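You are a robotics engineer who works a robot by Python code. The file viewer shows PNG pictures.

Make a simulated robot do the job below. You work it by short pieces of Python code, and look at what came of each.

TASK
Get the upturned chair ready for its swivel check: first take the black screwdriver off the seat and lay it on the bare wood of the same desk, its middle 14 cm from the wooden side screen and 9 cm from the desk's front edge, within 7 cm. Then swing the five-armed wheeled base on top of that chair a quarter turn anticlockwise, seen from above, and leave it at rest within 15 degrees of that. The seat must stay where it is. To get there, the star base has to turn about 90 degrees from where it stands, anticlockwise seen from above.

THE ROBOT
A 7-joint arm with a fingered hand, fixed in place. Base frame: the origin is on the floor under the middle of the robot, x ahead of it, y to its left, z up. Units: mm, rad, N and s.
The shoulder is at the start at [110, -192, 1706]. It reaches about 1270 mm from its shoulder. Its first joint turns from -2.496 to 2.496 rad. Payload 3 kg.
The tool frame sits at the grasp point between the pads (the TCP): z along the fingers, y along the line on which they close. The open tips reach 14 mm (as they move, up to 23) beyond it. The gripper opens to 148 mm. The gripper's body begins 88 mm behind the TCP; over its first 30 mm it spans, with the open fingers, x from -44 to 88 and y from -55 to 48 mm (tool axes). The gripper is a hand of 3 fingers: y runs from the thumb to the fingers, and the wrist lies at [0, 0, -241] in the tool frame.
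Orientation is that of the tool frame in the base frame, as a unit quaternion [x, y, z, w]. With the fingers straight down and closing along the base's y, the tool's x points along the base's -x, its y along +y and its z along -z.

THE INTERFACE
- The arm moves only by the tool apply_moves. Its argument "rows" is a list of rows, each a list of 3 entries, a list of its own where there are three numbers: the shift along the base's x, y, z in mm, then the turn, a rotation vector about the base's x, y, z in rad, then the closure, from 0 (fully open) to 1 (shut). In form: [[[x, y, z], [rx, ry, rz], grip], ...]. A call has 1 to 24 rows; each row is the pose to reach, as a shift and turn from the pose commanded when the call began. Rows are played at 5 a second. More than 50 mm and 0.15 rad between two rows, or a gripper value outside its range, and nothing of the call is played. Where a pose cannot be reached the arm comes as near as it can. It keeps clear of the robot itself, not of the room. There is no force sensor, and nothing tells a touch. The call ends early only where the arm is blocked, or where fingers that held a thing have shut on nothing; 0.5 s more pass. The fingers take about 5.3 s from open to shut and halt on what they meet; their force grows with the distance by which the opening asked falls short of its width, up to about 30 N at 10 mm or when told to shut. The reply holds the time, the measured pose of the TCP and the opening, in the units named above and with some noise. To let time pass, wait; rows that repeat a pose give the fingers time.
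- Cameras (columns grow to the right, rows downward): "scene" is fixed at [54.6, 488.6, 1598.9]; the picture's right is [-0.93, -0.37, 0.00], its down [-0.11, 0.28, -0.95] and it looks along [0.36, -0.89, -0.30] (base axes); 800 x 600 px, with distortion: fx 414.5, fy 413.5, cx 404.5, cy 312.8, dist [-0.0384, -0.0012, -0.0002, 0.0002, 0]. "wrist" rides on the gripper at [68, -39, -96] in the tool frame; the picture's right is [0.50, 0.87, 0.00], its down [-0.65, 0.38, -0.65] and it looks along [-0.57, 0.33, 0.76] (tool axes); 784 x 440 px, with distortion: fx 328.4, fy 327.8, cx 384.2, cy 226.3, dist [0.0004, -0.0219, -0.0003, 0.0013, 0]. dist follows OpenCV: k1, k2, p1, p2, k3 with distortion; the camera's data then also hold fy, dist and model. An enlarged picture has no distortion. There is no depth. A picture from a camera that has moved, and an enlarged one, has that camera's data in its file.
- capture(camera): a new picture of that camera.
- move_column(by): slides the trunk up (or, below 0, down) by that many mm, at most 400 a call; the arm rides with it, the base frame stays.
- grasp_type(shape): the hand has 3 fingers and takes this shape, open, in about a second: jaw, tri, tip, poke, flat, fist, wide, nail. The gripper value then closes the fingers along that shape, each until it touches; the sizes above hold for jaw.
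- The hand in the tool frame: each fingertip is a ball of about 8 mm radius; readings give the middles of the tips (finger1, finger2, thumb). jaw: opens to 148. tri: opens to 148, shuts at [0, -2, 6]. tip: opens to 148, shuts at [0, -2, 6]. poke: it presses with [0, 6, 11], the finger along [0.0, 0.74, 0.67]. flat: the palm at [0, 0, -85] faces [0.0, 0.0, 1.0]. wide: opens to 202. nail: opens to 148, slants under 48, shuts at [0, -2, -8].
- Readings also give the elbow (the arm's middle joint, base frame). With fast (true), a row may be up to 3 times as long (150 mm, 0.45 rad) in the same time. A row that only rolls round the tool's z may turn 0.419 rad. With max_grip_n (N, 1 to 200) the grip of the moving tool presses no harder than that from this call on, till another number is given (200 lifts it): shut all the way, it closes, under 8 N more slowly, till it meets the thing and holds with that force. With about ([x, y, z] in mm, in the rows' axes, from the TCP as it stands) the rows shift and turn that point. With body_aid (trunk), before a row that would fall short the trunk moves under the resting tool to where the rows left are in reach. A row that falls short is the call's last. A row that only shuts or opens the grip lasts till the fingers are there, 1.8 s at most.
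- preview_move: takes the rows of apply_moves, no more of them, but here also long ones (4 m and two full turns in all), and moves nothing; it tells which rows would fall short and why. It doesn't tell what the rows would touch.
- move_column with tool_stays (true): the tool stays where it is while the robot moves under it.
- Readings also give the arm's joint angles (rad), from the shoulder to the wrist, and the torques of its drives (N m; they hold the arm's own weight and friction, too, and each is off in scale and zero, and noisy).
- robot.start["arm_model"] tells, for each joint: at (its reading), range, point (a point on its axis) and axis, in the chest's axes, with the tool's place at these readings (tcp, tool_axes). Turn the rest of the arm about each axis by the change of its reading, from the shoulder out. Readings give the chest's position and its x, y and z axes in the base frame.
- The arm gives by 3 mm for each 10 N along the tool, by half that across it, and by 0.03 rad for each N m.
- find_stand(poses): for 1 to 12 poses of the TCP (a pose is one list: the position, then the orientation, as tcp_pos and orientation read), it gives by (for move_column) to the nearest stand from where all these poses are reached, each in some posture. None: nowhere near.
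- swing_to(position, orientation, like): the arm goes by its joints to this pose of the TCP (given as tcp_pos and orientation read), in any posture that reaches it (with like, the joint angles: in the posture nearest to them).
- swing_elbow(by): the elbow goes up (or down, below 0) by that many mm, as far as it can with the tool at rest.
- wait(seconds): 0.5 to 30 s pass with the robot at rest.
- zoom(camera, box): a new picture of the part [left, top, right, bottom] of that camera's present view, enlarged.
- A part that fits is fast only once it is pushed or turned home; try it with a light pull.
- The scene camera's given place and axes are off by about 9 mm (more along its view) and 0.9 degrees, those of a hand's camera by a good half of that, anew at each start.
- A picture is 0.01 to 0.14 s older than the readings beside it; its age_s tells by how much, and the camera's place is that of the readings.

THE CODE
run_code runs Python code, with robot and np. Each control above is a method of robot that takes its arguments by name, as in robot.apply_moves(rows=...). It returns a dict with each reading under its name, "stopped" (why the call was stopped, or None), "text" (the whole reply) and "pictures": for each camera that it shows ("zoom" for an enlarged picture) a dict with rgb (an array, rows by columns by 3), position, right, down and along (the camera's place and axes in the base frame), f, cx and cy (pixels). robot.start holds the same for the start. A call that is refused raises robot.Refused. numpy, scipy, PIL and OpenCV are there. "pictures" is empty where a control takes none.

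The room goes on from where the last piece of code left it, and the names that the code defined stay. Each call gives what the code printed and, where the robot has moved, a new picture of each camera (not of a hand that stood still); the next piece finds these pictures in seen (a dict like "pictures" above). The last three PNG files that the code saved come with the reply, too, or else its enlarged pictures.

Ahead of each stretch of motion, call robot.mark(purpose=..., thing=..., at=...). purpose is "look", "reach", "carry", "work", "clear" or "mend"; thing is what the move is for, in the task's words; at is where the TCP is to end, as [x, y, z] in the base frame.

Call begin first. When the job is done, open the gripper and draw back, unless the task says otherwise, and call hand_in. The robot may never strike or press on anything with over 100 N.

Request:
begin()

```text
The code runs in /workdir/runs/start0.
clock: 0.0
tcp_pos: [890.7, -165.9, 1445.4]
orientation: [0.0, 1.0, 0.001, -0.001]
finger_gap: 148.0
shape: jaw
fingertips: [[71.0, 40.3, 6.3], [-71.2, 41.5, 6.9], [0.6, -81.2, 5.6]]
joint angles: [0.578, 0.641, -0.386, 0.065, 0.274, -0.689, -1.274]
joint torques: [-0.13, 18.61, 4.41, 4.75, -0.01, -0.3, -0.12]
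elbow: [638.4, -239.0, 1694.7]
trunk travel left (down, up): [-824.0, 66.0]
chest position: [4.0, -2.3, 1621.2]
chest axes: [[1.0, 0.0002, -0.0023], [-0.0002, 1.0, 0.0016], [0.0023, -0.0016, 1.0]]
at 0 s; pictures: scene, wrist
```

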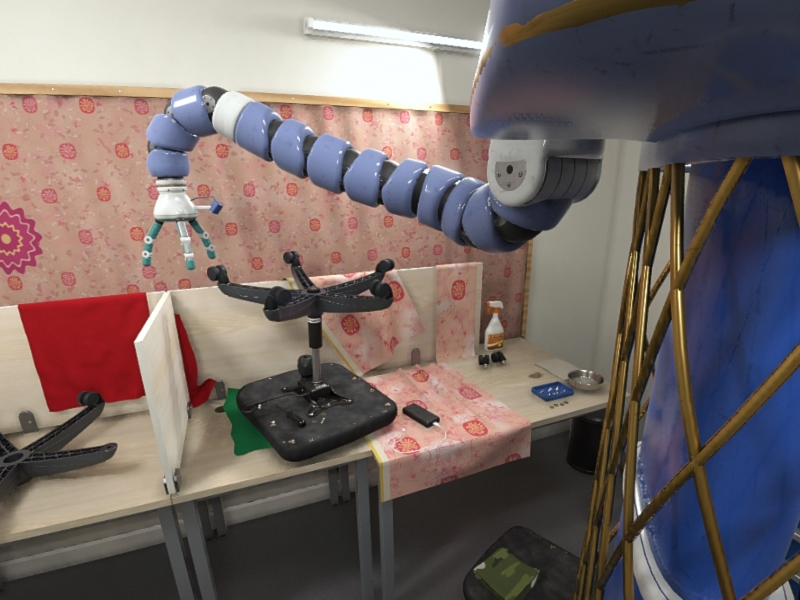

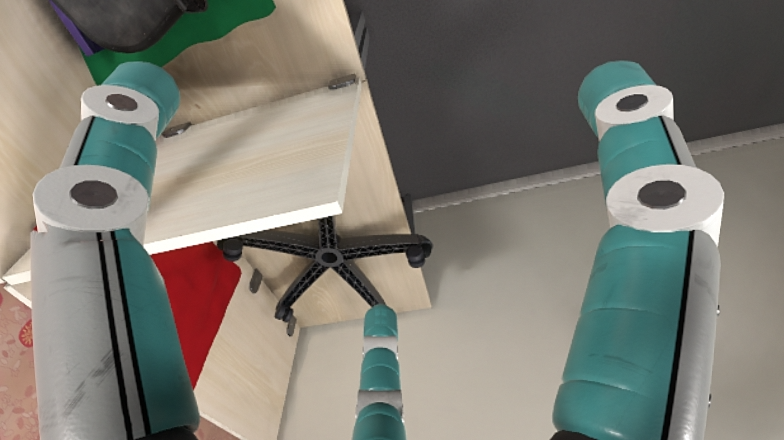

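```python
import json
from PIL import Image
s=robot.start
for k,v in s.items():
    if k not in('pictures',): print(k, v)
for c,p in s['pictures'].items():
    print(c,{k:v for k,v in p.items() if k!='rgb'})
z1=robot.zoom(camera='scene',box=[200,340,420,505])
z2=robot.zoom(camera='scene',box=[190,220,410,385])
z3=robot.zoom(camera='scene',box=[100,270,420,510])
print({k:v for k,v in z1['pictures']['zoom'].items() if k!='rgb'}, z1['pictures']['zoom']['rgb'].shape)
```

```text
stopped None
text clock: 0.0
tcp_pos: [890.7, -165.9, 1445.4]
orientation: [0.0, 1.0, 0.001, -0.001]
finger_gap: 148.0
shape: jaw
fingertips: [[71.0, 40.3, 6.3], [-71.2, 41.5, 6.9], [0.6, -81.2, 5.6]]
joint angles: [0.578, 0.641, -0.386, 0.065, 0.274, -0.689, -1.274]
joint torques: [-0.13, 18.61, 4.41, 4.75, -0.01, -0.3, -0.12]
elbow: [638.4, -239.0, 1694.7]
trunk travel left (down, up): [-824.0, 66.0]
chest position: [4.0, -2.3, 1621.2]
chest axes: [[1.0, 0.0002, -0.0023], [-0.0002, 1.0, 0.0016], [0.0023, -0.0016, 1.0]]
clock 0.0
tcp_pos [890.7, -165.9, 1445.4]
orientation [0.0, 1.0, 0.001, -0.001]
finger_gap 148.0
shape jaw
fingertips [[71.0, 40.3, 6.3], [-71.2, 41.5, 6.9], [0.6, -81.2, 5.6]]
joint angles [0.578, 0.641, -0.386, 0.065, 0.274, -0.689, -1.274]
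joint torques [-0.13, 18.61, 4.41, 4.75, -0.01, -0.3, -0.12]
elbow [638.4, -239.0, 1694.7]
trunk travel left (down, up) [-824.0, 66.0]
chest position [4.0, -2.3, 1621.2]
chest axes [[1.0, 0.0002, -0.0023], [-0.0002, 1.0, 0.0016], [0.0023, -0.0016, 1.0]]
arm_model {'at': [0.57735, 0.63984, -0.38572, 0.0651, 0.27384, -0.68975, -1.27426], 'range': [[-2.46091, 2.46091], [-0.41888, 0.64577], [-0.62832, 0.62832], [-0.29671, 0.64577], [-2.86234, 2.86234], [-0.68068, 0.68068], [-3.00197, 3.00197]], 'point': [[106.0, -189.4, 85.6], [210.1, -257.2, -85.7], [347.0, -310.6, -32.9], [636.4, -236.4, 74.1], [703.0, -215.9, 112.3], [883.2, -160.9, 68.7], [883.4, -161.0, 8.7]], 'axis': [[0.0023, -0.0016, -1.0], [-1.6374, -2.5137, 0.0001], [0.5768, -0.3758, -1.8778], [0.6282, -3.832, 0.9598], [0.8383, 0.2578, 0.4804], [0.8772, -2.8689, 0.0085], [0.0033, -0.0019, -1.0]], 'slides': [False, False, False, False, False, False, False], 'tcp': [884.0, -161.4, -172.0], 'tool_axes': [[-1.0, -0.0002, -0.0033], [-0.0001, 1.0, -0.0019], [0.0033, -0.0019, -1.0]]}
scene {'position': array([  54.6,  488.6, 1598.9]), 'right': array([-0.9271, -0.3747,  0.    ]), 'down': array([-0.1115,  0.2759, -0.9547]), 'along': array([ 0.3577, -0.8851, -0.2976]), 'f': 414.5, 'cx': 404.5, 'cy': 312.8, 'fy': 413.5, 'dist': array([-0.0384, -0.0012, -0.0002,  0.0002,  0.    ]), 'model': 'radial', 'age_s': 0.09}
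wrist {'position': array([ 824.6, -205.1, 1541.6]), 'right': array([-0.5007,  0.8657,  0.0035]), 'down': array([0.6565, 0.3772, 0.6532]), 'along': array([ 0.5641,  0.3293, -0.7571]), 'f': 328.4, 'cx': 384.2, 'cy': 226.3, 'fy': 327.8, 'dist': array([ 0.0004, -0.0219, -0.0003,  0.0013,  0.    ]), 'model': 'radial', 'age_s': 0.101}
{'position': array([  54.6,  488.6, 1598.9]), 'right': array([-0.9271, -0.3747,  0.    ]), 'down': array([-0.1115,  0.2759, -0.9547]), 'along': array([ 0.3577, -0.8851, -0.2976]), 'f': 1473.8, 'cx': 742.8, 'cy': -97.1, 'age_s': 0.09} (602, 800, 3)
at 0 s; pictures: 002_zoom.png, 003_zoom.png, 004_zoom.png
```

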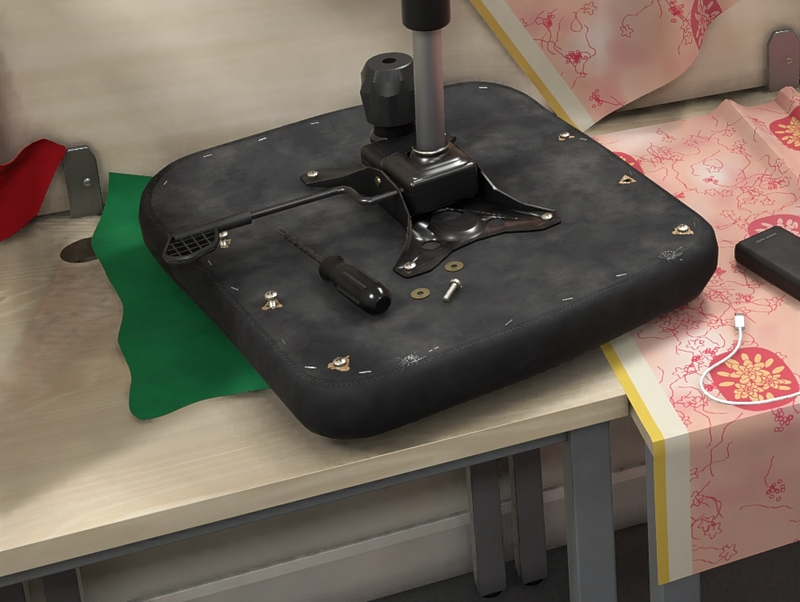

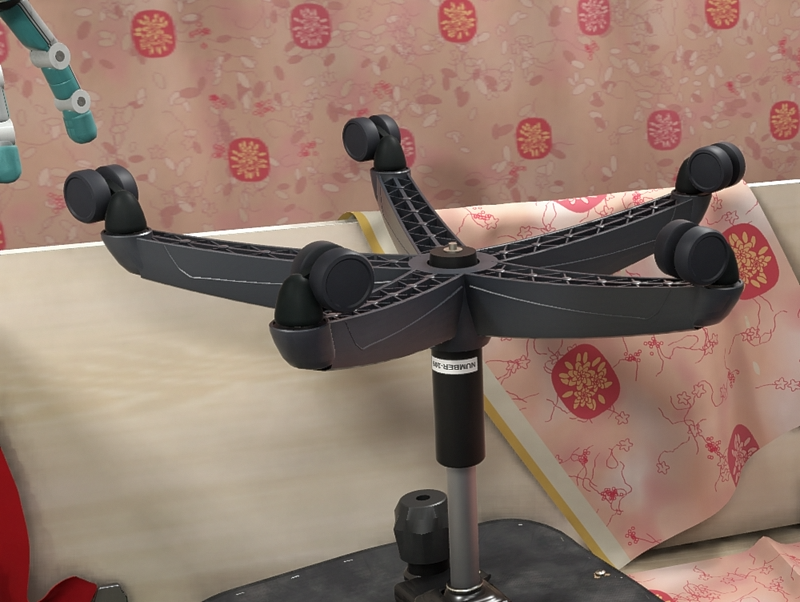

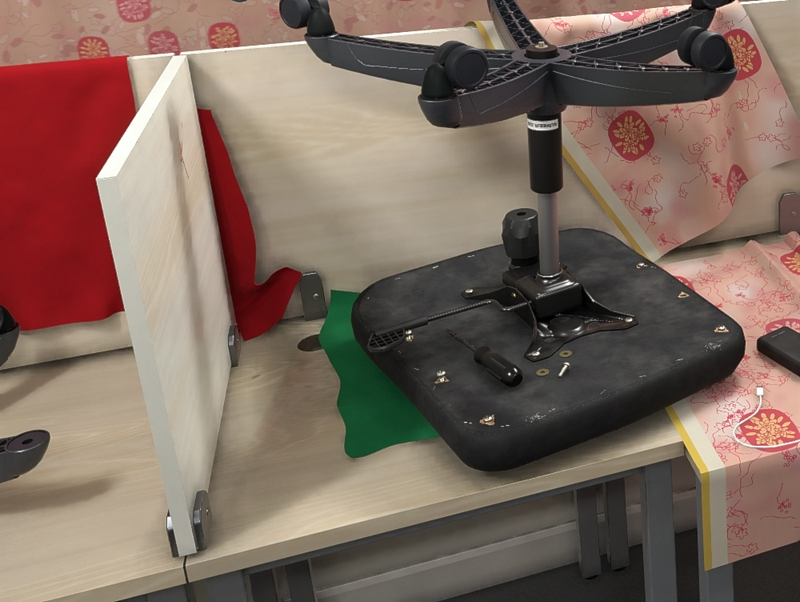

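```python
import cv2
from scipy.spatial.transform import Rotation as Rot
def ray(p,uv):
    u,v=uv
    if 'dist' in p and p.get('dist') is not None:
        K=np.array([[p['f'],0,p['cx']],[0,p.get('fy',p['f']),p['cy']],[0,0,1]])
        x,y=cv2.undistortPoints(np.array([[[u,v]]],float),K,np.array(p['dist'],float))[0,0]
    else:
        x,y=(u-p['cx'])/p['f'],(v-p['cy'])/p['f']
    d=np.array(p['right'])*x+np.array(p['down'])*y+np.array(p['along'])
    return np.array(p['position'],float),d/np.linalg.norm(d)
def proj(p,P):
    d=np.array(P,float)-p['position']
    c=np.array([d@p['right'],d@p['down'],d@p['along']])
    if 'dist' in p and p.get('dist') is not None:
        K=np.array([[p['f'],0,p['cx']],[0,p.get('fy',p['f']),p['cy']],[0,0,1]])
        return cv2.projectPoints(c[None],np.zeros(3),np.zeros(3),K,np.array(p['dist'],float))[0][0,0]
    return np.array([p['cx']+p['f']*c[0]/c[2],p['cy']+p['f']*c[1]/c[2]])
def onz(p,uv,z):
    o,d=ray(p,uv); return o+d*(z-o[2])/d[2]
def tri(*obs):
    A=np.zeros((3,3));b=np.zeros(3);rs=[ray(p,uv) for p,uv in obs]
    for o,d in rs:
        M=np.eye(3)-np.outer(d,d);A+=M;b+=M@o
    X=np.linalg.solve(A,b)
    return X.round(1),[round(float(np.linalg.norm(np.cross(X-o,d))),1) for o,d in rs]
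S0=s['pictures']['scene'];W0=s['pictures']['wrist']
Z1,Z2,Z3=[z['pictures']['zoom'] for z in (z1,z2,z3)]
w1=robot.zoom(camera='wrist',box=[240,0,440,230])['pictures']['zoom']
w2=robot.zoom(camera='wrist',box=[30,0,310,160])['pictures']['zoom']
z4=robot.zoom(camera='scene',box=[140,400,300,520])['pictures']['zoom']
```

```text
at 0 s; pictures: 005_zoom.png, 006_zoom.png, 007_zoom.png
```

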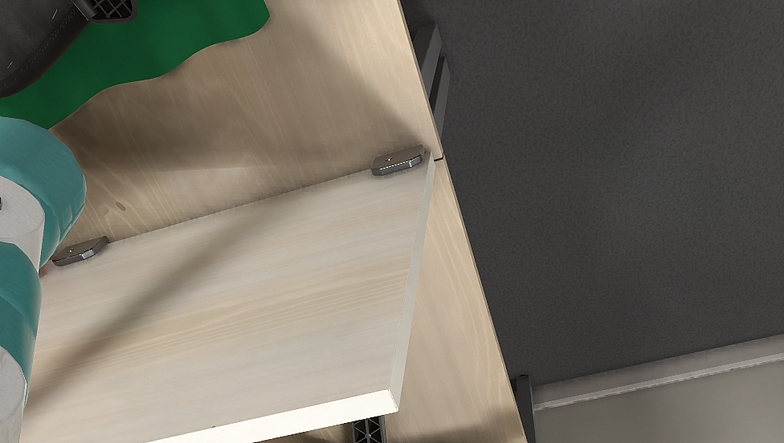

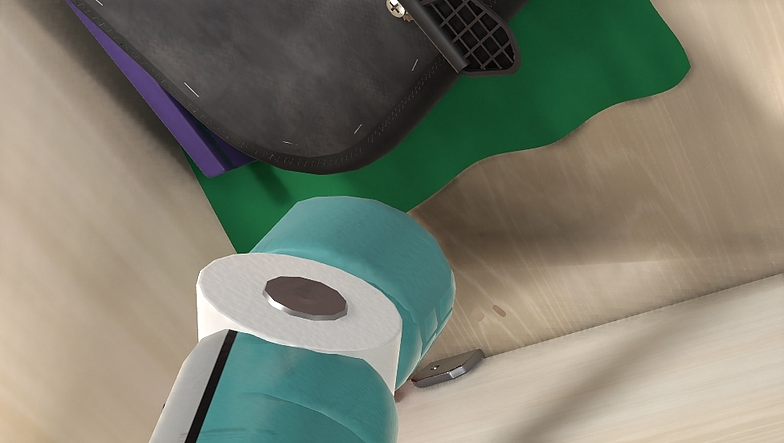

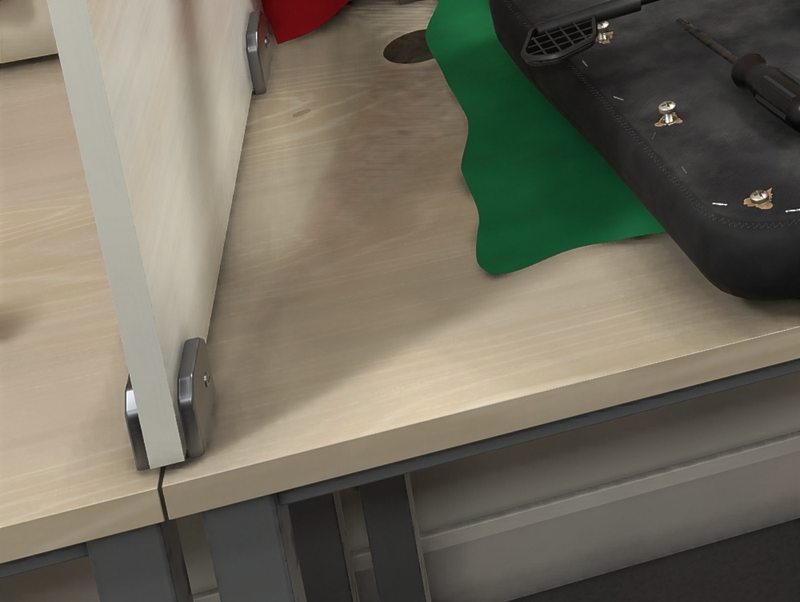

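```python
print('junction',tri((z4,(161,489)),(w1,(440,159))))
print('cloth',tri((z4,(495,274)),(w2,(689,72))))
print('scr top R',tri((Z3,(117,177)),(w1,(390,391))))
print('scr top L',tri((Z3,(97,180)),(w1,(397,411))))
print('clamp screw',tri((z4,(207,380)),(w1,(389,159))))
print('clamp2 screw',tri((z4,(267,41)),(w2,(434,368))))
print('knot',tri((z4,(301,113)),(w2,(499,311))))
print('screw',tri((z4,(604,26)),(w2,(396,7))))
print('scr top back',tri((S0,(167,292)),(W0,(5,280))))
print('hub other',tri((S0,(13,458)),(W0,(329,257))))
# fingertips seen in scene
def R_of(r): return Rot.from_quat(r['orientation']).as_matrix()
for t in s['fingertips']:
    P=np.array(s['tcp_pos'])+R_of(s)@np.array(t); print(P,proj(S0,P))
z5=robot.zoom(camera='scene',box=[120,180,250,280])['pictures']['zoom']
for t in s['fingertips']:
    P=np.array(s['tcp_pos'])+R_of(s)@np.array(t); print(P,proj(z5,P))
z6=robot.zoom(camera='scene',box=[235,370,365,467])['pictures']['zoom']
```

```text
junction (array([1043.3, -132.9,  746.5]), [15.5, 15.5])
cloth (array([1008.6, -359. ,  744.6]), [17.9, 17.9])
scr top R (array([1036.2, -145.7, 1231.7]), [14.4, 14.4])
scr top L (array([1049.4, -134.7, 1230.6]), [13.7, 13.7])
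clamp screw (array([1064.6, -187.5,  775. ]), [15.6, 15.6])
clamp2 screw (array([1368.7, -496. ,  774.5]), [18.8, 18.8])
knot (array([1294.2, -458.1,  747.4]), [17.7, 17.7])
screw (array([1056.5, -537.9,  827.1]), [16.9, 16.9])
scr top back (array([1402.3, -514.9, 1238.1]), [15.0, 15.0])
hub other (array([1523.2,    6. ,  839.8]), [13.6, 13.6])
[ 819.68762262 -125.58762262 1439.32262475] [177.75105579 264.42225844]
[ 961.88614063 -124.38614063 1438.44062772] [132.55447776 260.80230303]
[ 890.08863882 -247.08863882 1439.63882272] [199.38933519 253.67845405]
[ 819.68762262 -125.58762262 1439.32262475] [363.42996894 508.08205976]
[ 961.88614063 -124.38614063 1438.44062772] [ 87.53989547 484.98328382]
[ 890.08863882 -247.08863882 1439.63882272] [493.53013172 445.22728968]
at 0 s; pictures: 008_zoom.png, 009_zoom.png
```

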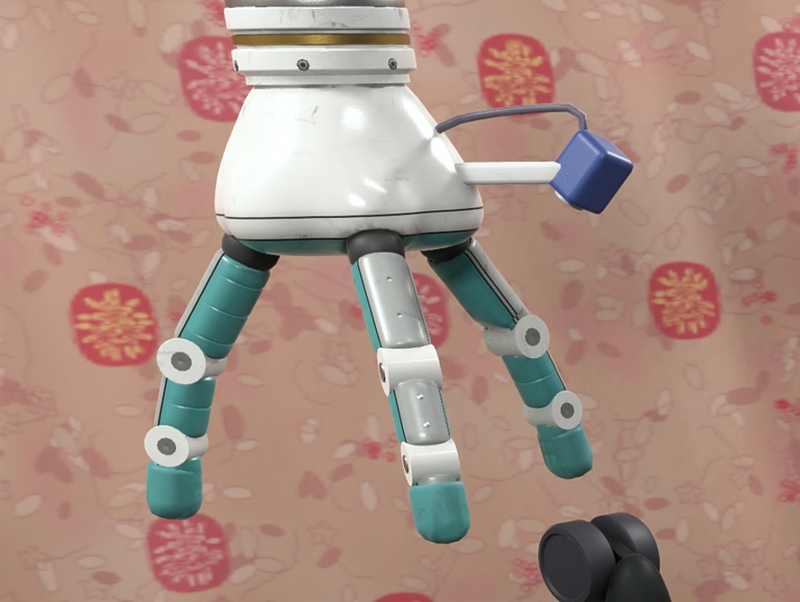

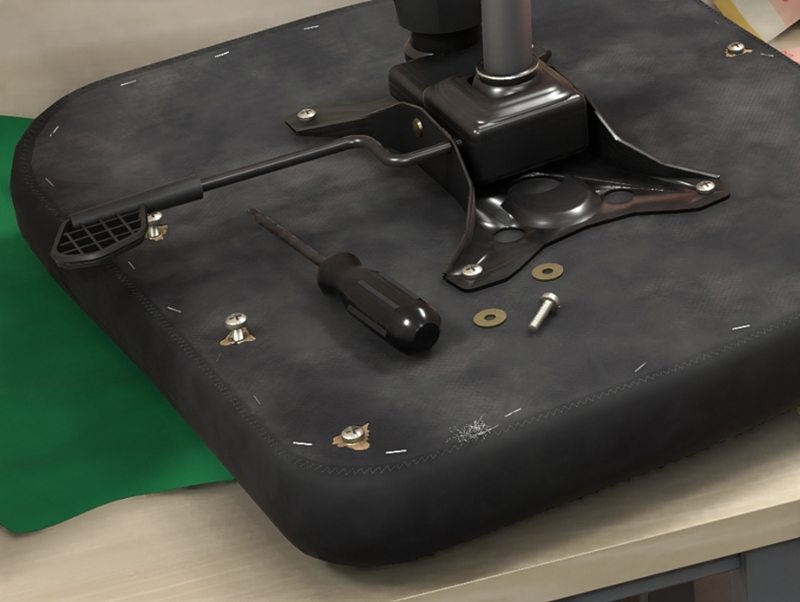

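```python
for t in s['fingertips']:
    P=np.array(s['tcp_pos'])+R_of(s)@np.array(t); print(P,proj(W0,P))
print(proj(z5,W0['position']), z5['f'])
for zz in (-88,-136,-241): print(proj(z5,np.array(s['tcp_pos'])+R_of(s)@[0,0,zz]))
w3=robot.zoom(camera='wrist',box=[0,0,784,440])['pictures']['zoom']
z7=robot.zoom(camera='scene',box=[330,240,660,520])['pictures']['zoom']
z8=robot.zoom(camera='scene',box=[0,280,420,600])['pictures']['zoom']
```

```text
[ 819.68762262 -125.58762262 1439.32262475] [613.85976373  96.99514581]
[ 961.88614063 -124.38614063 1438.44062772] [385.63123478 321.99889739]
[ 890.08863882 -247.08863882 1439.63882272] [159.25489178  98.63981318]
[492.1857981  201.28183504] 2414.3
[276.39827123 225.86716899]
[253.41991071  91.49491014]
[ 200.49381567 -218.00493151]
at 0 s; pictures: 010_zoom.png, 011_zoom.png, 012_zoom.png
```

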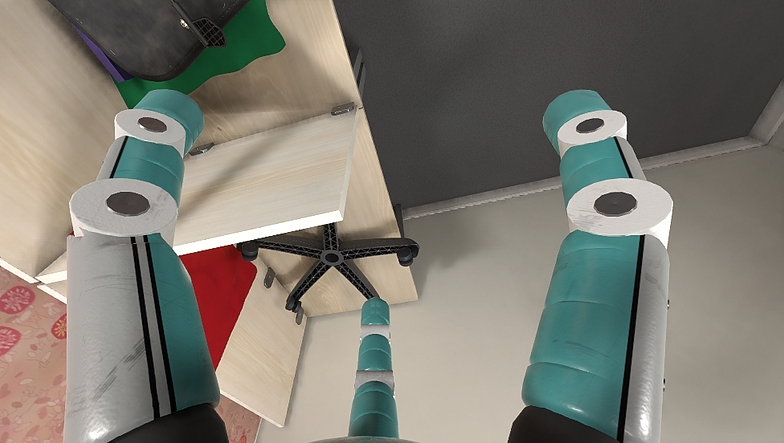

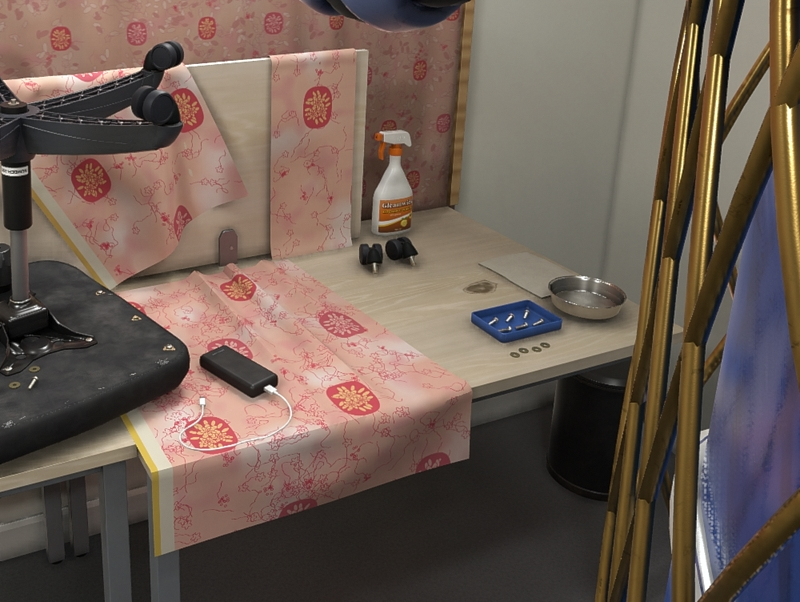

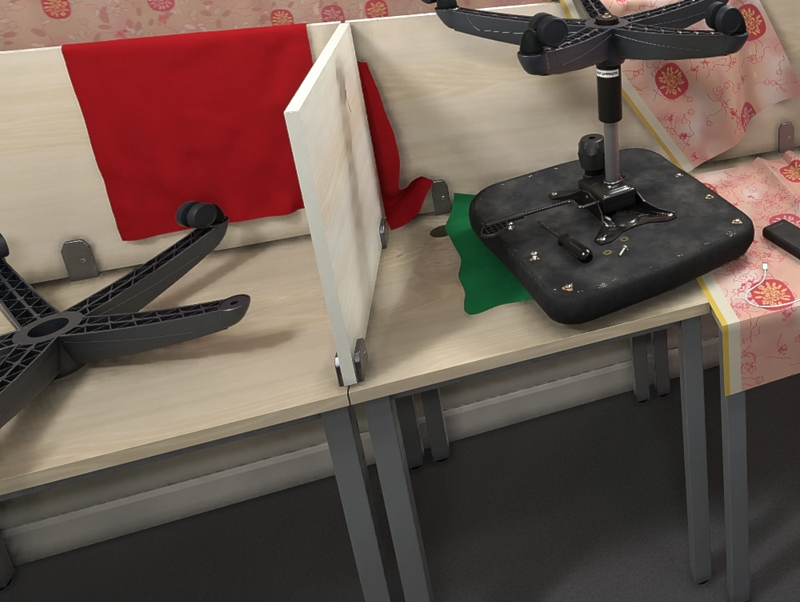

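```python
from scipy.optimize import least_squares
def is_scene(p): return np.linalg.norm(np.array(p['position'])[:2]-S0['position'][:2])<15
def corr(p,x):
    q=dict(p); a=x[:6] if is_scene(p) else x[6:12]
    Rc=np.stack([p['right'],p['down'],p['along']],1)
    R2=Rc@Rot.from_rotvec(a[:3]).as_matrix()
    q['position']=p['position']+Rc@a[3:]
    q['right'],q['down'],q['along']=R2.T
    return q
def nrm(p,uv):
    o,d=ray(p,uv); c=np.array([d@p['right'],d@p['down'],d@p['along']]); return c[:2]/c[2]
pts={
'junction':[(z4,(161,489)),(w1,(440,159))],
'cloth':[(z4,(495,274)),(w2,(689,72))],
'scrR':[(Z3,(117,177)),(w1,(390,391))],
'scrL':[(Z3,(97,180)),(w1,(397,411))],
'clamp':[(z4,(207,380)),(w1,(389,159))],
'clamp2':[(z4,(267,41)),(w2,(434,368))],
'knot':[(z4,(301,113)),(w2,(499,311))],
'screwL':[(z6,(154,216)),(w2,(396,7))],
}
tips=[np.array(s['tcp_pos'])+R_of(s)@np.array(t) for t in [[71,41,6],[-71,41,6],[0,-82,6]]]
known=[(z5,(440,517),tips[0],2.5),(z5,(174,496),tips[1],2.5),(z5,(568,456),tips[2],2.5),
 (W0,(614,96),tips[0],2),(W0,(380.5,322),tips[1],2),(W0,(142,95),tips[2],2)]
same_z=[('junction','knot'),('junction','cloth'),('clamp','clamp2'),('scrR','scrL')]
vert=[(z8,(679,325),(695,575)),(z8,(745,400),(748,595)),(z8,(285,112),(343,385))]
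def BA(pts,known,verbose=True):
    names=list(pts); X0=np.concatenate([tri(*pts[n])[0] for n in names])
    ob=[(i,p,nrm(p,uv)) for i,n in enumerate(names) for p,uv in pts[n]]
    kn=[(p,nrm(p,uv),P,sg) for p,uv,P,sg in known]
    def res(x):
        r=[x[0:3]/0.012,x[3:6]/np.array([7,7,12]),x[6:9]/0.007,x[9:12]/np.array([4,4,6])]
        X=x[12:].reshape(-1,3); cache={}
        def pr(p,P):
            if id(p) not in cache: cache[id(p)]=corr(p,x)
            q=cache[id(p)]; d=P-q['position']; z=d@q['along']
            return np.array([d@q['right'],d@q['down']])/z,z
        for i,p,n in ob:
            u,z=pr(p,X[i]); r.append((u-n)/(0.001 if is_scene(p) else 0.0025))
        for p,n,P,sg in kn:
            u,z=pr(p,P); r.append((u-n)*z/sg)
        for a,b in same_z: r.append([(X[names.index(a),2]-X[names.index(b),2])/1.5])
        return np.concatenate(r)
    sol=least_squares(res,np.concatenate([np.zeros(12),X0]),x_scale=np.concatenate([[.01]*3,[5]*3,[.01]*3,[5]*3,np.ones(len(X0))*5]),loss='soft_l1',f_scale=2)
    x=sol.x
    P={n:x[12+3*i:15+3*i] for i,n in enumerate(names)}
    if verbose:
        print('cost',sol.cost,'scene',np.degrees(x[:3]).round(2),x[3:6].round(1),'wrist',np.degrees(x[6:9]).round(2),x[9:12].round(1))
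        for n in names: print(n,P[n].round(1),tri(*[(corr(p,x),uv) for p,uv in pts[n]])[1])
    return x[:12],P
cx,P=BA(pts,known)
C=lambda p:corr(p,cx)
for p,a,b in vert:
    n=np.cross(ray(C(p),a)[1],ray(C(p),b)[1]); print('vert',np.degrees(n[2]/np.linalg.norm(n)))
zd=P['junction'][2]
for p,uv in [(z8,(0,483)),(z4,(161,489)),(z4,(799,325)),(Z1,(625,395)),(z7,(632,344))]: print('edge',onz(C(p),uv,zd).round(0))
for p,uv in [(z4,(184,461)),(z4,(210,330)),(z4,(252,98))]: print('screen',onz(C(p),uv,zd).round(0))
```

```text
cost 5.636719381373131 scene [-0.17 -1.    0.32] [-6.4 -2.2 -7.3] wrist [-0.13  0.1  -0.15] [ 2.1 -0.2  2. ]
junction [1055.6 -116.9  748.8] [0.8, 0.8]
cloth [1021.3 -343.3  749.4] [1.4, 1.4]
scrR [1051.3 -132.7 1229.4] [0.6, 0.6]
scrL [1064.6 -121.2 1228.7] [0.0, 0.0]
clamp [1078.4 -172.3  775.9] [0.8, 0.8]
clamp2 [1386.1 -479.3  775.8] [0.1, 0.1]
knot [1310.8 -441.5  748.9] [0.8, 0.8]
screwL [1065.  -514.8  840.7] [0.1, 0.1]
vert -0.42004812303217376
vert 0.39044899365006647
vert 0.5316007239318797
edge [1355.  189.  749.]
edge [1055. -116.  749.]
edge [ 796. -380.  749.]
edge [ 627. -544.  749.]
edge [ -115. -1181.   749.]
screen [1063. -138.  749.]
screen [1153. -230.  749.]
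screen [1366. -443.  749.]
at 0 s; pictures: none, as the robot has not moved
```

```python
e=np.array([-0.705,-0.709,0]);e/=np.linalg.norm(e); n_=np.array([-e[1],e[0],0])
corner=P['junction']+9*e
def dk(X): d=np.array(X)-corner; return np.array([d@e,d@n_,X[2]]).round(0)
print(n_,corner+140*e+90*n_)
for z in (810,825,840):
    print(z)
    for nm,uv,dz in [('tip',(250,210),3),('neck',(325,265),10),('butt',(424,337),14),('scrA',(352,434),2),('scrB',(238,338),0),('scrLbase',(156,232),0),('wash',(490,318),0),('plateFL',(471,270),4),('plateFR',(706,186),4),('plateBL',(306,114),4),('colbase',(507,72),55)]:
        X=onz(C(z6),uv,z+dz);print('  ',nm,X.round(0),dk(X))
# screw base under head
o,d=ray(C(z6),(156,232)); t=np.linalg.norm(P['screwL'][:2]-o[:2])/np.linalg.norm(d[:2]); print(o+t*d)
nn=np.cross(ray(C(Z2),(452,247))[1],ray(C(z6),(507,72))[1]); print('col tilt',np.degrees(nn[2]/np.linalg.norm(nn)))
za=robot.zoom(camera='scene',box=[195,240,325,337])['pictures']['zoom']
zb=robot.zoom(camera='scene',box=[280,240,410,337])['pictures']['zoom']
zc=robot.zoom(camera='scene',box=[262,395,332,447])['pictures']['zoom']
```

```text
[ 0.70910425 -0.70510366  0.        ] [1014.40830705 -286.05745559  748.8131449 ]
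810
   tip [1051. -580.  813.] [322. 323. 813.]
   neck [ 959. -535.  820.] [356. 226. 820.]
   butt [ 854. -489.  824.] [397. 120. 824.]
   scrA [ 847. -414.  812.] [349.  61. 812.]
   scrB [ 966. -467.  810.] [302. 183. 810.]
   scrLbase [1091. -541.  810.] [267. 324. 810.]
   wash [ 845. -537.  810.] [438. 147. 810.]
   plateFL [ 882. -571.  814.] [436. 197. 814.]
   plateFR [ 802. -709.  814.] [589. 238. 814.]
   plateBL [1098. -693.  814.] [370. 436. 814.]
   colbase [ 947. -711.  865.] [489. 342. 865.]
825
   tip [1032. -559.  828.] [321. 295. 828.]
   neck [ 941. -516.  835.] [354. 200. 835.]
   butt [ 839. -470.  839.] [394.  96. 839.]
   scrA [ 832. -396.  827.] [347.  38. 827.]
   scrB [ 949. -448.  825.] [301. 158. 825.]
   scrLbase [1071. -521.  825.] [267. 296. 825.]
   wash [ 830. -518.  825.] [434. 123. 825.]
   plateFL [ 866. -551.  829.] [433. 171. 829.]
   plateFR [ 788. -686.  829.] [583. 212. 829.]
   plateBL [1078. -670.  829.] [367. 406. 829.]
   colbase [ 929. -686.  880.] [484. 312. 880.]
840
   tip [1013. -539.  843.] [320. 267. 843.]
   neck [ 924. -496.  850.] [352. 174. 850.]
   butt [ 824. -451.  854.] [392.  71. 854.]
   scrA [ 817. -379.  842.] [345.  15. 842.]
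   scrB [ 932. -430.  840.] [300. 133. 840.]
   scrLbase [1052. -502.  840.] [267. 269. 840.]
   wash [ 815. -498.  840.] [431.  98. 840.]
   plateFL [ 850. -531.  844.] [429. 146. 844.]
   plateFR [ 774. -663.  844.] [577. 185. 844.]
   plateBL [1059. -648.  844.] [365. 377. 844.]
   colbase [ 911. -662.  895.] [479. 281. 895.]
[1064.88720277 -514.90451463  829.91802191]
col tilt 2.2876459409978076
at 0 s; pictures: 013_zoom.png, 014_zoom.png, 015_zoom.png
```

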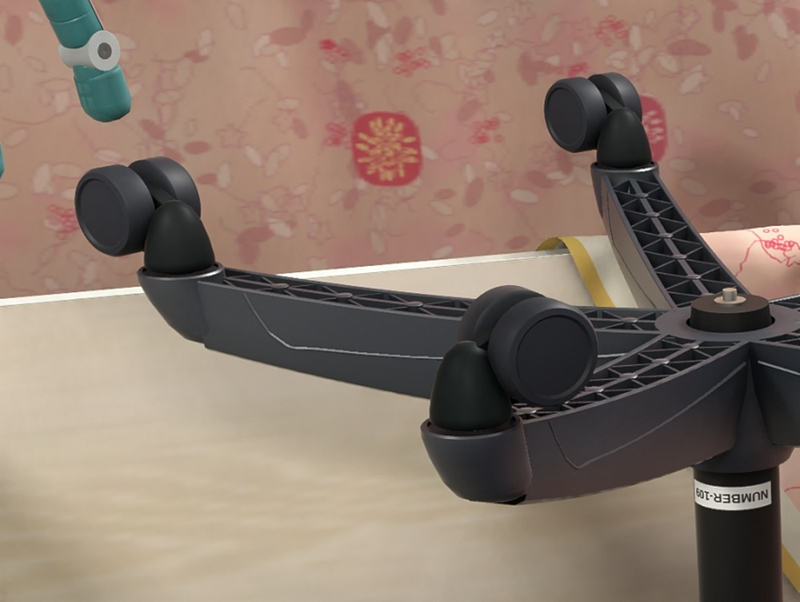

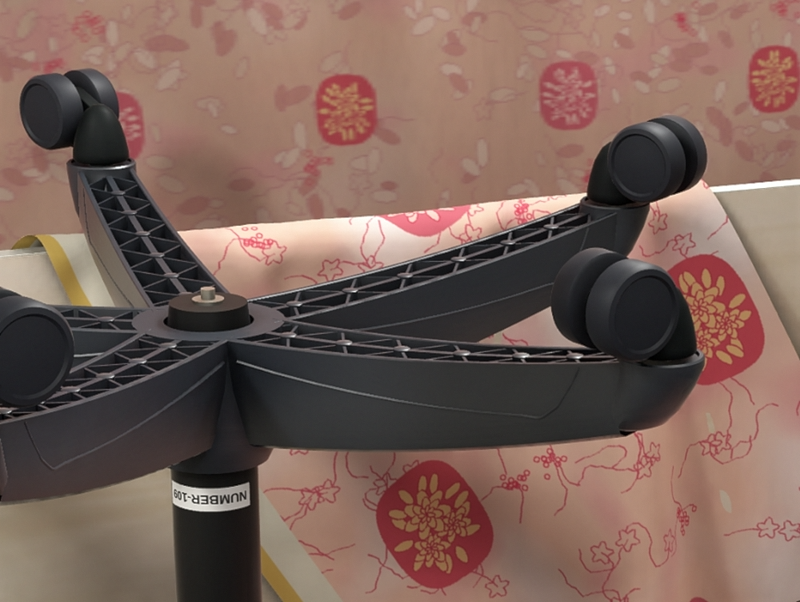

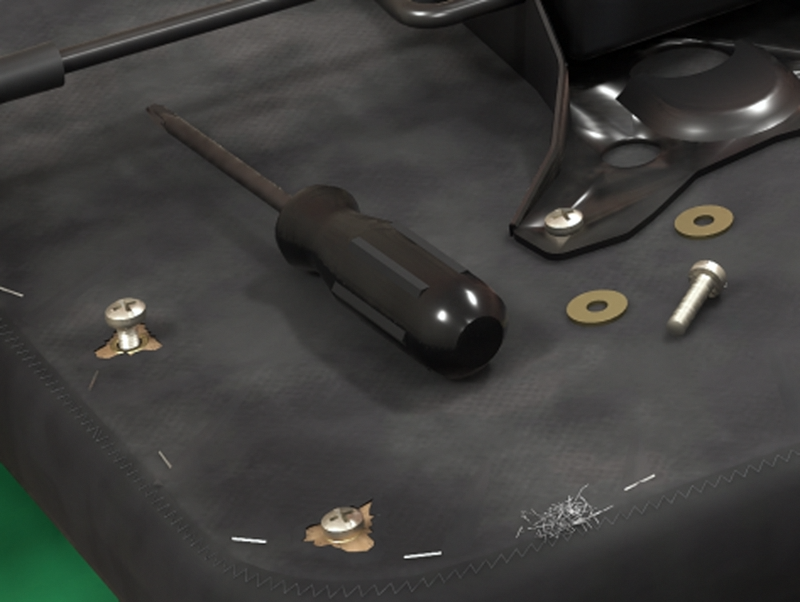

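```python
sock=[(za,(180,270)),(za,(470,424)),(zb,(660,357)),(zb,(613,203)),(za,(625,166))]
def star(x):
    c=x[:3]; Rr=Rot.from_rotvec([x[3],x[4],0]).as_matrix()
    return c,Rr,[c+Rr@np.array([x[6]*np.cos(x[5]+i*2*np.pi/5),x[6]*np.sin(x[5]+i*2*np.pi/5),0]) for i in range(5)]
seatpt=np.array([1064.9,-514.9,830])
def res(x):
    c,Rr,ps=star(x); a=Rr[:,2]; r=[]
    for (p,uv),X in zip(sock,ps): r.append((proj(C(p),X)-uv)/2)
    r.append((proj(C(za),c+a*x[7])-(730,321))/2)
    r.append((proj(C(z6),c+a*x[8])-(507,72))/2)
    r.append([((c+a*x[8]-seatpt)@a-60)/5])
    return np.concatenate(r)
sol=least_squares(res,[920,-680,1270,0,0,0.5,300,-30,-380]);xs=sol.x
c,Rr,ps=star(xs);ax=Rr[:,2]
print(sol.cost,xs.round(3),ax,np.degrees(xs[5]));print(np.round(ps))
def onpl(p,uv,h=0):
    o,d=ray(p,uv); return o+d*((seatpt+ax*h-o)@ax)/(d@ax)
for nm,uv,dz in [('tip',(250,210),8),('neck',(325,265),14),('butt',(424,337),16),('scrA',(352,434),2),('scrB',(238,338),0),('scrLbase',(156,232),0),('wash',(490,318),0),('wash2',(548,271),0),('bolt',(543,312),3),('plateFL',(471,270),4),('plateFR',(706,186),4),('plateBL',(306,114),4),('colbase',(507,72),60)]:
    X=onpl(C(z6),uv,dz);print('  ',nm,X.round(0),dk(X))
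```

```text
0.27999833328493673 [ 9.07869e+02 -6.83439e+02  1.26843e+03  5.00000e-03 -4.60000e-02
  5.22000e-01  3.03652e+02 -2.98800e+01 -3.85999e+02] [-0.04630411 -0.00458273  0.99891688] 29.893667905619353
[[1171. -532. 1281.]
 [ 845. -386. 1267.]
 [ 606. -651. 1255.]
 [ 784. -961. 1261.]
 [1133. -887. 1278.]]
   tip [1022. -548.  836.] [321. 281. 836.]
   neck [ 938. -512.  838.] [354. 195. 838.]
   butt [ 842. -474.  836.] [395. 101. 836.]
   scrA [ 837. -402.  822.] [348.  46. 822.]
   scrB [ 949. -448.  825.] [301. 158. 825.]
   scrLbase [1065. -515.  830.] [267. 287. 830.]
   wash [ 836. -525.  819.] [435. 132. 819.]
   wash2 [ 834. -580.  819.] [476. 169. 819.]
   bolt [ 810. -539.  821.] [464. 124. 821.]
   plateFL [ 870. -557.  825.] [433. 178. 825.]
   plateFR [ 796. -699.  821.] [587. 226. 821.]
   plateBL [1072. -663.  834.] [367. 397. 834.]
   colbase [ 926. -682.  883.] [483. 306. 883.]
at 0 s; pictures: none, as the robot has not moved
```

```python
am=s['arm_model']
def fk(q,drop=0,L=79.5,L5=70.):
    p=np.array([110.,-191.7,1706.8-drop]); R=np.eye(3); pts=[p.copy()]
    dn=np.array([0,0,-1.])
    def rot(a,t): return Rot.from_rotvec(np.array(a,float)*t).as_matrix()
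    seq=[((0,0,-1),0,84.5)]+[((0,-1,0),1,L)]*3+[((-1,0,0),2,L)]*2+[((0,-1,0),3,L)]*4+[((0,0,-1),4,L5)]+[((0,-1,0),5,L)]*2+[((0,-1,0),5,60),((0,0,-1),6,181)]
    for a,j,l in seq:
        R=R@rot(a,q[j]); p=p+R@dn*l; pts.append(p.copy())
    return np.array(pts),R
pp,Re=fk(am['at']); print(pp.round(0)); print(Re.round(3)); print(np.array(am['point'])+[4,-2.3,1621.2])
print((Re.T@R_of(s)).round(3))
from PIL import ImageDraw
im=Image.fromarray(S0['rgb']).resize((1600,1200));d=ImageDraw.Draw(im)
for X in pp:
    u=proj(C(S0),X)*2; r=50*414.5*2/((X-S0['position'])@S0['along']); d.ellipse([u[0]-r,u[1]-r,u[0]+r,u[1]+r],outline='yellow')
im.crop((200,100,1300,700)).save('m.png')
print(robot.preview_move(rows=[[[0,0,-200],[0,-0.2,0],0]]))
```

```text
[[ 110. -192. 1707.]
 [ 110. -192. 1622.]
 [ 150. -218. 1559.]
 [ 214. -259. 1536.]
 [ 276. -300. 1563.]
 [ 351. -313. 1588.]
 [ 426. -295. 1608.]
 [ 499. -277. 1632.]
 [ 571. -258. 1661.]
 [ 640. -239. 1694.]
 [ 707. -218. 1732.]
 [ 765. -200. 1766.]
 [ 840. -177. 1751.]
 [ 889. -163. 1690.]
 [ 889. -163. 1630.]
 [ 889. -163. 1449.]]
[[-0.    -1.    -0.001]
 [ 1.    -0.     0.001]
 [-0.001 -0.001  1.   ]]
[[ 110.  -191.7 1706.8]
 [ 214.1 -259.5 1535.5]
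 [ 351.  -312.9 1588.3]
 [ 640.4 -238.7 1695.3]
 [ 707.  -218.2 1733.5]
 [ 887.2 -163.2 1689.9]
 [ 887.4 -163.3 1629.9]]
[[ 0.     1.     0.003]
 [ 1.    -0.     0.003]
 [ 0.003  0.003 -1.   ]]
{'stopped': None, 'text': 'every row is in reach\nfingertips at the last pose, as now bent (base frame): [[821.0, -123.0, 1226.0], [960.0, -123.0, 1254.0], [890.0, -246.0, 1240.0]]', 'every row is in reach': '', 'fingertips at the last pose, as now bent (base frame)': [[821.0, -123.0, 1226.0], [960.0, -123.0, 1254.0], [890.0, -246.0, 1240.0]], 'pictures': {}}
at 0 s; pictures: scene, wrist, m.png
```

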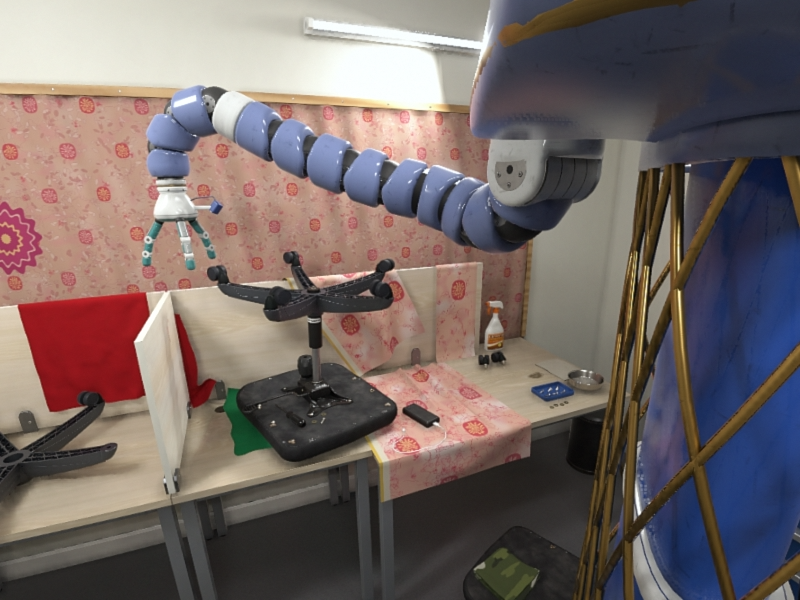

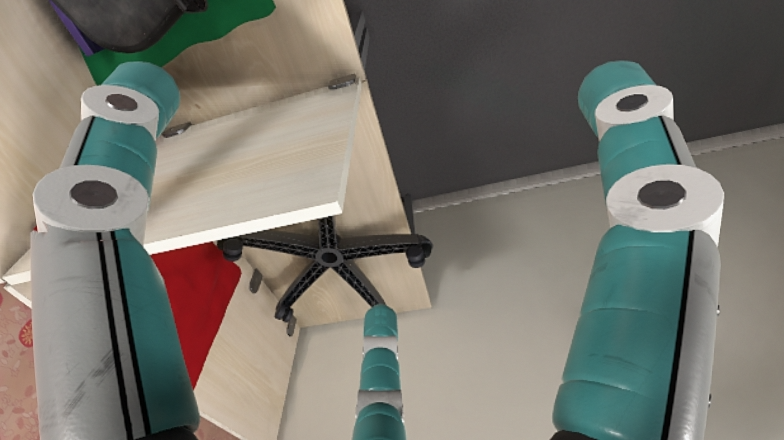

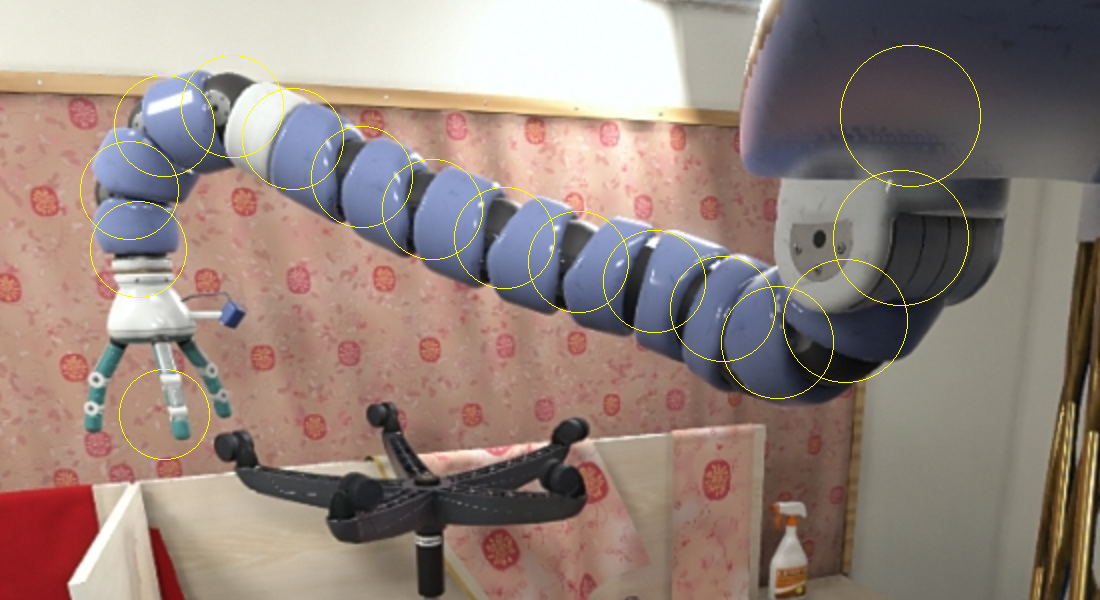

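```python
M0=np.array([[0,1,0],[1,0,0],[0,0,-1.]])
def armloc(p,uv,i,off):
    th=xs[5]+i*2*np.pi/5; rad=Rr@[np.cos(th),np.sin(th),0]; tan=np.cross(ax,rad)
    o,d=ray(C(p),uv); sg=np.sign((o-c)@tan)
    X=o+d*((c+tan*off*sg-o)@tan)/(d@tan); return ((X-c)@rad).round(0),((X-c)@ax).round(0)
for uv in [(250,447),(450,448),(540,443),(620,435)]: print('under',armloc(zb,uv,2,15))
for uv in [(288,335),(345,342),(405,348),(463,353),(520,356),(577,358)]: print('top',armloc(zb,uv,2,0))
for uv in [(420,395),(300,372),(205,346)]: print('underA',armloc(za,uv,0,15))
print('caster top',armloc(za,(150,158),0,0))
def fkf(q,drop):
    p=np.array([110.,-191.7,1706.8-drop]); R=np.eye(3); pts=[p]
    for a,j,l in SEQ:
        cs,sn=np.cos(q[j]),-np.sin(q[j])
        if a==2: Q=np.array([[cs,-sn,0],[sn,cs,0],[0,0,1]])
        elif a==1: Q=np.array([[cs,0,sn],[0,1,0],[-sn,0,cs]])
        else: Q=np.array([[1,0,0],[0,cs,-sn],[0,sn,cs]])
        R=R@Q; p=p-R[:,2]*l; pts.append(p)
    return np.array(pts),R@M0
L=79.5
SEQ=[(2,0,84.5)]+[(1,1,L)]*3+[(0,2,L)]*2+[(1,3,L)]*4+[(2,4,70)]+[(1,5,L)]*2+[(1,5,60),(2,6,181)]
rng=np.array(am['range']); rng[5]=[-0.69,0.69]
def ik(Pt,Rt,q0,drop,w=3):
    q0=np.clip(q0,rng[:,0]+1e-4,rng[:,1]-1e-4)
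    def r(q):
        p,R=fkf(q,drop); return np.concatenate([p[-1]-Pt,300*Rot.from_matrix(R@Rt.T).as_rotvec(),w*(q-q0)])
    so=least_squares(r,q0,bounds=(rng[:,0],rng[:,1]),xtol=1e-5,ftol=1e-6); return so.x,np.linalg.norm(so.fun[:6])
def starcloud(turn=0):
    out=[]
    for i in range(5):
        th=xs[5]+turn+i*2*np.pi/5; rad=Rr@[np.cos(th),np.sin(th),0]; tan=np.cross(ax,rad)
        for r_ in np.arange(30,330,12):
            lo=np.interp(r_,[30,170,280,326],[-100,-72,-42,-30]); hi=np.interp(r_,[30,300],[-30,0]); w=np.interp(r_,[30,300],[27,21])
            for h in (lo,(lo+hi)/2,hi):
                for t in (-w,0,w): out.append(c+rad*r_+ax*h+tan*t)
        for a in np.linspace(0,6.28,12):
            for h in (20,45,72): out.append(c+rad*(304+52*np.cos(a))+tan*52*np.sin(a)+ax*h)
    return np.array(out)
SC=starcloud()
scr=np.array([corner*[1,1,0]+n_*a+[0,0,z] for a in np.arange(0,560,15) for z in np.arange(749,1235,15)])
from scipy.spatial import cKDTree
T1,T2=cKDTree(SC),cKDTree(scr)
def clear(q,drop,T=None):
    p,R=fkf(q,drop); p=p.copy(); p[-1]=p[-1]-R[:,2]*88
    dd=np.concatenate([np.linspace(a,b,5) for a,b in zip(p[3:-1],p[4:])])
    return round((T or T1).query(dd)[0].min()-52),round(T2.query(dd)[0].min()-52)
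def Rtool(yaw,tilt,side=0):
    return (Rot.from_euler('z',yaw,degrees=True)*Rot.from_euler('x',side,degrees=True)*Rot.from_euler('y',-tilt,degrees=True)).as_matrix()@np.diag([-1,1,-1.])
q0=np.array(am['at']); G=np.array([888,-492,838.])
for drop in (400,480,560):
  for tilt in (5,10,15,20):
    o=[]
    for dz in (0,45):
        q,er=ik(G+[0,0,dz],Rtool(-22,tilt),q0,drop); o+= [round(er,1),clear(q,drop)[0]]
    q2,er2=ik(np.array([975,-300,768.]),Rtool(15,tilt-2.6),q,drop)
    print(drop,tilt,o,q.round(2),'place',round(er2,1),clear(q2,drop))
```

```text
under (np.float64(41.0), np.float64(-95.0))
under (np.float64(181.0), np.float64(-69.0))
under (np.float64(240.0), np.float64(-55.0))
under (np.float64(290.0), np.float64(-41.0))
top (np.float64(59.0), np.float64(-29.0))
top (np.float64(99.0), np.float64(-26.0))
top (np.float64(141.0), np.float64(-23.0))
top (np.float64(179.0), np.float64(-19.0))
top (np.float64(217.0), np.float64(-14.0))
top (np.float64(253.0), np.float64(-9.0))
underA (np.float64(175.0), np.float64(-70.0))
underA (np.float64(240.0), np.float64(-56.0))
underA (np.float64(290.0), np.float64(-40.0))
caster top (np.float64(313.0), np.float64(64.0))
400 5 [np.float64(0.0), 6, np.float64(0.0), -28] [ 0.86  0.65 -0.34 -0.09  0.22 -0.47 -1.4 ] place 11.5 (96, 135)
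400 10 [np.float64(0.0), 23, np.float64(0.0), -6] [ 1.05  0.65 -0.47 -0.06  0.25 -0.45 -1.33] place 0.2 (91, 136)
400 15 [np.float64(0.1), 43, np.float64(0.1), 17] [ 1.2   0.65 -0.57 -0.05  0.25 -0.43 -1.27] place 0.1 (91, 142)
400 20 [np.float64(0.2), 78, np.float64(0.2), 45] [ 1.28  0.46 -0.63  0.12 -0.3  -0.55 -1.32] place 0.1 (111, 148)
480 5 [np.float64(0.0), 13, np.float64(0.0), -20] [ 0.9   0.63 -0.35  0.    0.19 -0.58 -1.36] place 7.0 (102, 133)
480 10 [np.float64(0.0), 30, np.float64(0.0), 5] [ 1.04  0.57 -0.45  0.08  0.08 -0.6  -1.31] place 0.1 (97, 136)
480 15 [np.float64(0.1), 49, np.float64(0.0), 24] [ 1.19  0.59 -0.54  0.07  0.09 -0.56 -1.26] place 0.1 (101, 142)
480 20 [np.float64(0.1), 80, np.float64(0.1), 43] [ 1.32  0.61 -0.62  0.05  0.13 -0.51 -1.21] place 0.1 (111, 148)
560 5 [np.float64(0.0), 21, np.float64(0.0), -15] [ 0.79  0.63 -0.27  0.04  0.17 -0.65 -1.39] place 8.1 (109, 133)
560 10 [np.float64(0.0), 43, np.float64(0.0), 10] [ 0.88  0.57 -0.34  0.14  0.07 -0.69 -1.35] place 0.1 (105, 136)
560 15 [np.float64(0.0), 64, np.float64(0.0), 31] [ 0.97  0.54 -0.41  0.18 -0.04 -0.69 -1.35] place 0.1 (115, 142)
560 20 [np.float64(0.1), 82, np.float64(0.1), 50] [ 1.03  0.5  -0.48  0.22 -0.17 -0.69 -1.37] place 0.0 (133, 148)
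at 0 s; pictures: none, as the robot has not moved
```

```python
from scipy.spatial.transform import Slerp
u=np.array([0.925,-0.38,0]);Rg=Rtool(-22,13)
PG=G-70*u+[0,0,50]
def quat(R): return Rot.from_matrix(R).as_quat().tolist()
print(robot.find_stand(poses=[list(PG)+quat(Rg),list(G)+quat(Rg),[975,-300,768]+quat(Rtool(15,10.4))])['text'])
for drop in (500,540):
    q=q0.copy(); A=np.array(s['tcp_pos'])-[0,0,drop]; sl=Slerp([0,1],Rot.from_matrix([R_of(s),Rg]))
    for t in np.linspace(0,1,7):
        q,er=ik(A+(PG-A)*t,sl(t).as_matrix(),q,drop); print(drop,round(t,2),round(er,1),clear(q,drop),q.round(2))
    for t in (.5,1):
        q,er=ik(PG+(G-PG)*t,Rg,q,drop); print(drop,'in',t,round(er,1),clear(q,drop),q.round(2))
print([clear(q0,d) for d in range(0,560,60)])
```

```text
by: -600.0
500 0.0 0.0 (96, 112) [ 0.57  0.64 -0.38  0.06  0.27 -0.69 -1.28]
500 0.17 0.0 (65, 144) [ 0.76  0.62 -0.46  0.09  0.26 -0.69 -1.23]
500 0.33 0.0 (44, 183) [ 0.92  0.61 -0.53  0.11  0.21 -0.69 -1.21]
500 0.5 0.0 (28, 225) [ 1.06  0.59 -0.58  0.13  0.16 -0.68 -1.2 ]
500 0.67 0.0 (23, 269) [ 1.2   0.58 -0.63  0.13  0.12 -0.67 -1.19]
500 0.83 5.7 (37, 311) [ 1.23  0.53 -0.63  0.16 -0.04 -0.69 -1.25]
500 1.0 10.0 (51, 354) [ 1.27  0.5  -0.63  0.18 -0.14 -0.69 -1.29]
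500 in 0.5 0.0 (58, 344) [ 1.22  0.51 -0.59  0.15 -0.13 -0.65 -1.3 ]
500 in 1 0.0 (52, 331) [ 1.1   0.52 -0.5   0.12 -0.07 -0.61 -1.31]
540 0.0 0.0 (108, 112) [ 0.57  0.64 -0.38  0.06  0.27 -0.69 -1.28]
540 0.17 0.0 (82, 144) [ 0.76  0.63 -0.46  0.09  0.27 -0.69 -1.23]
540 0.33 0.0 (61, 182) [ 0.91  0.62 -0.52  0.11  0.25 -0.69 -1.2 ]
540 0.5 0.0 (36, 225) [ 1.05  0.61 -0.56  0.13  0.21 -0.69 -1.19]
540 0.67 0.0 (33, 269) [ 1.17  0.59 -0.6   0.14  0.16 -0.68 -1.19]
540 0.83 0.0 (47, 314) [ 1.27  0.58 -0.63  0.15  0.12 -0.68 -1.19]
540 1.0 3.0 (57, 357) [ 1.31  0.55 -0.63  0.17 -0.   -0.69 -1.23]
540 in 0.5 0.0 (58, 344) [ 1.23  0.56 -0.57  0.14  0.02 -0.65 -1.25]
540 in 1 0.0 (51, 331) [ 1.11  0.57 -0.49  0.1   0.06 -0.6  -1.29]
[(213, 297), (172, 246), (141, 198), (126, 157), (125, 127), (125, 114), (109, 113), (97, 113), (97, 113), (110, 113)]
at 0 s; pictures: scene, wrist
```

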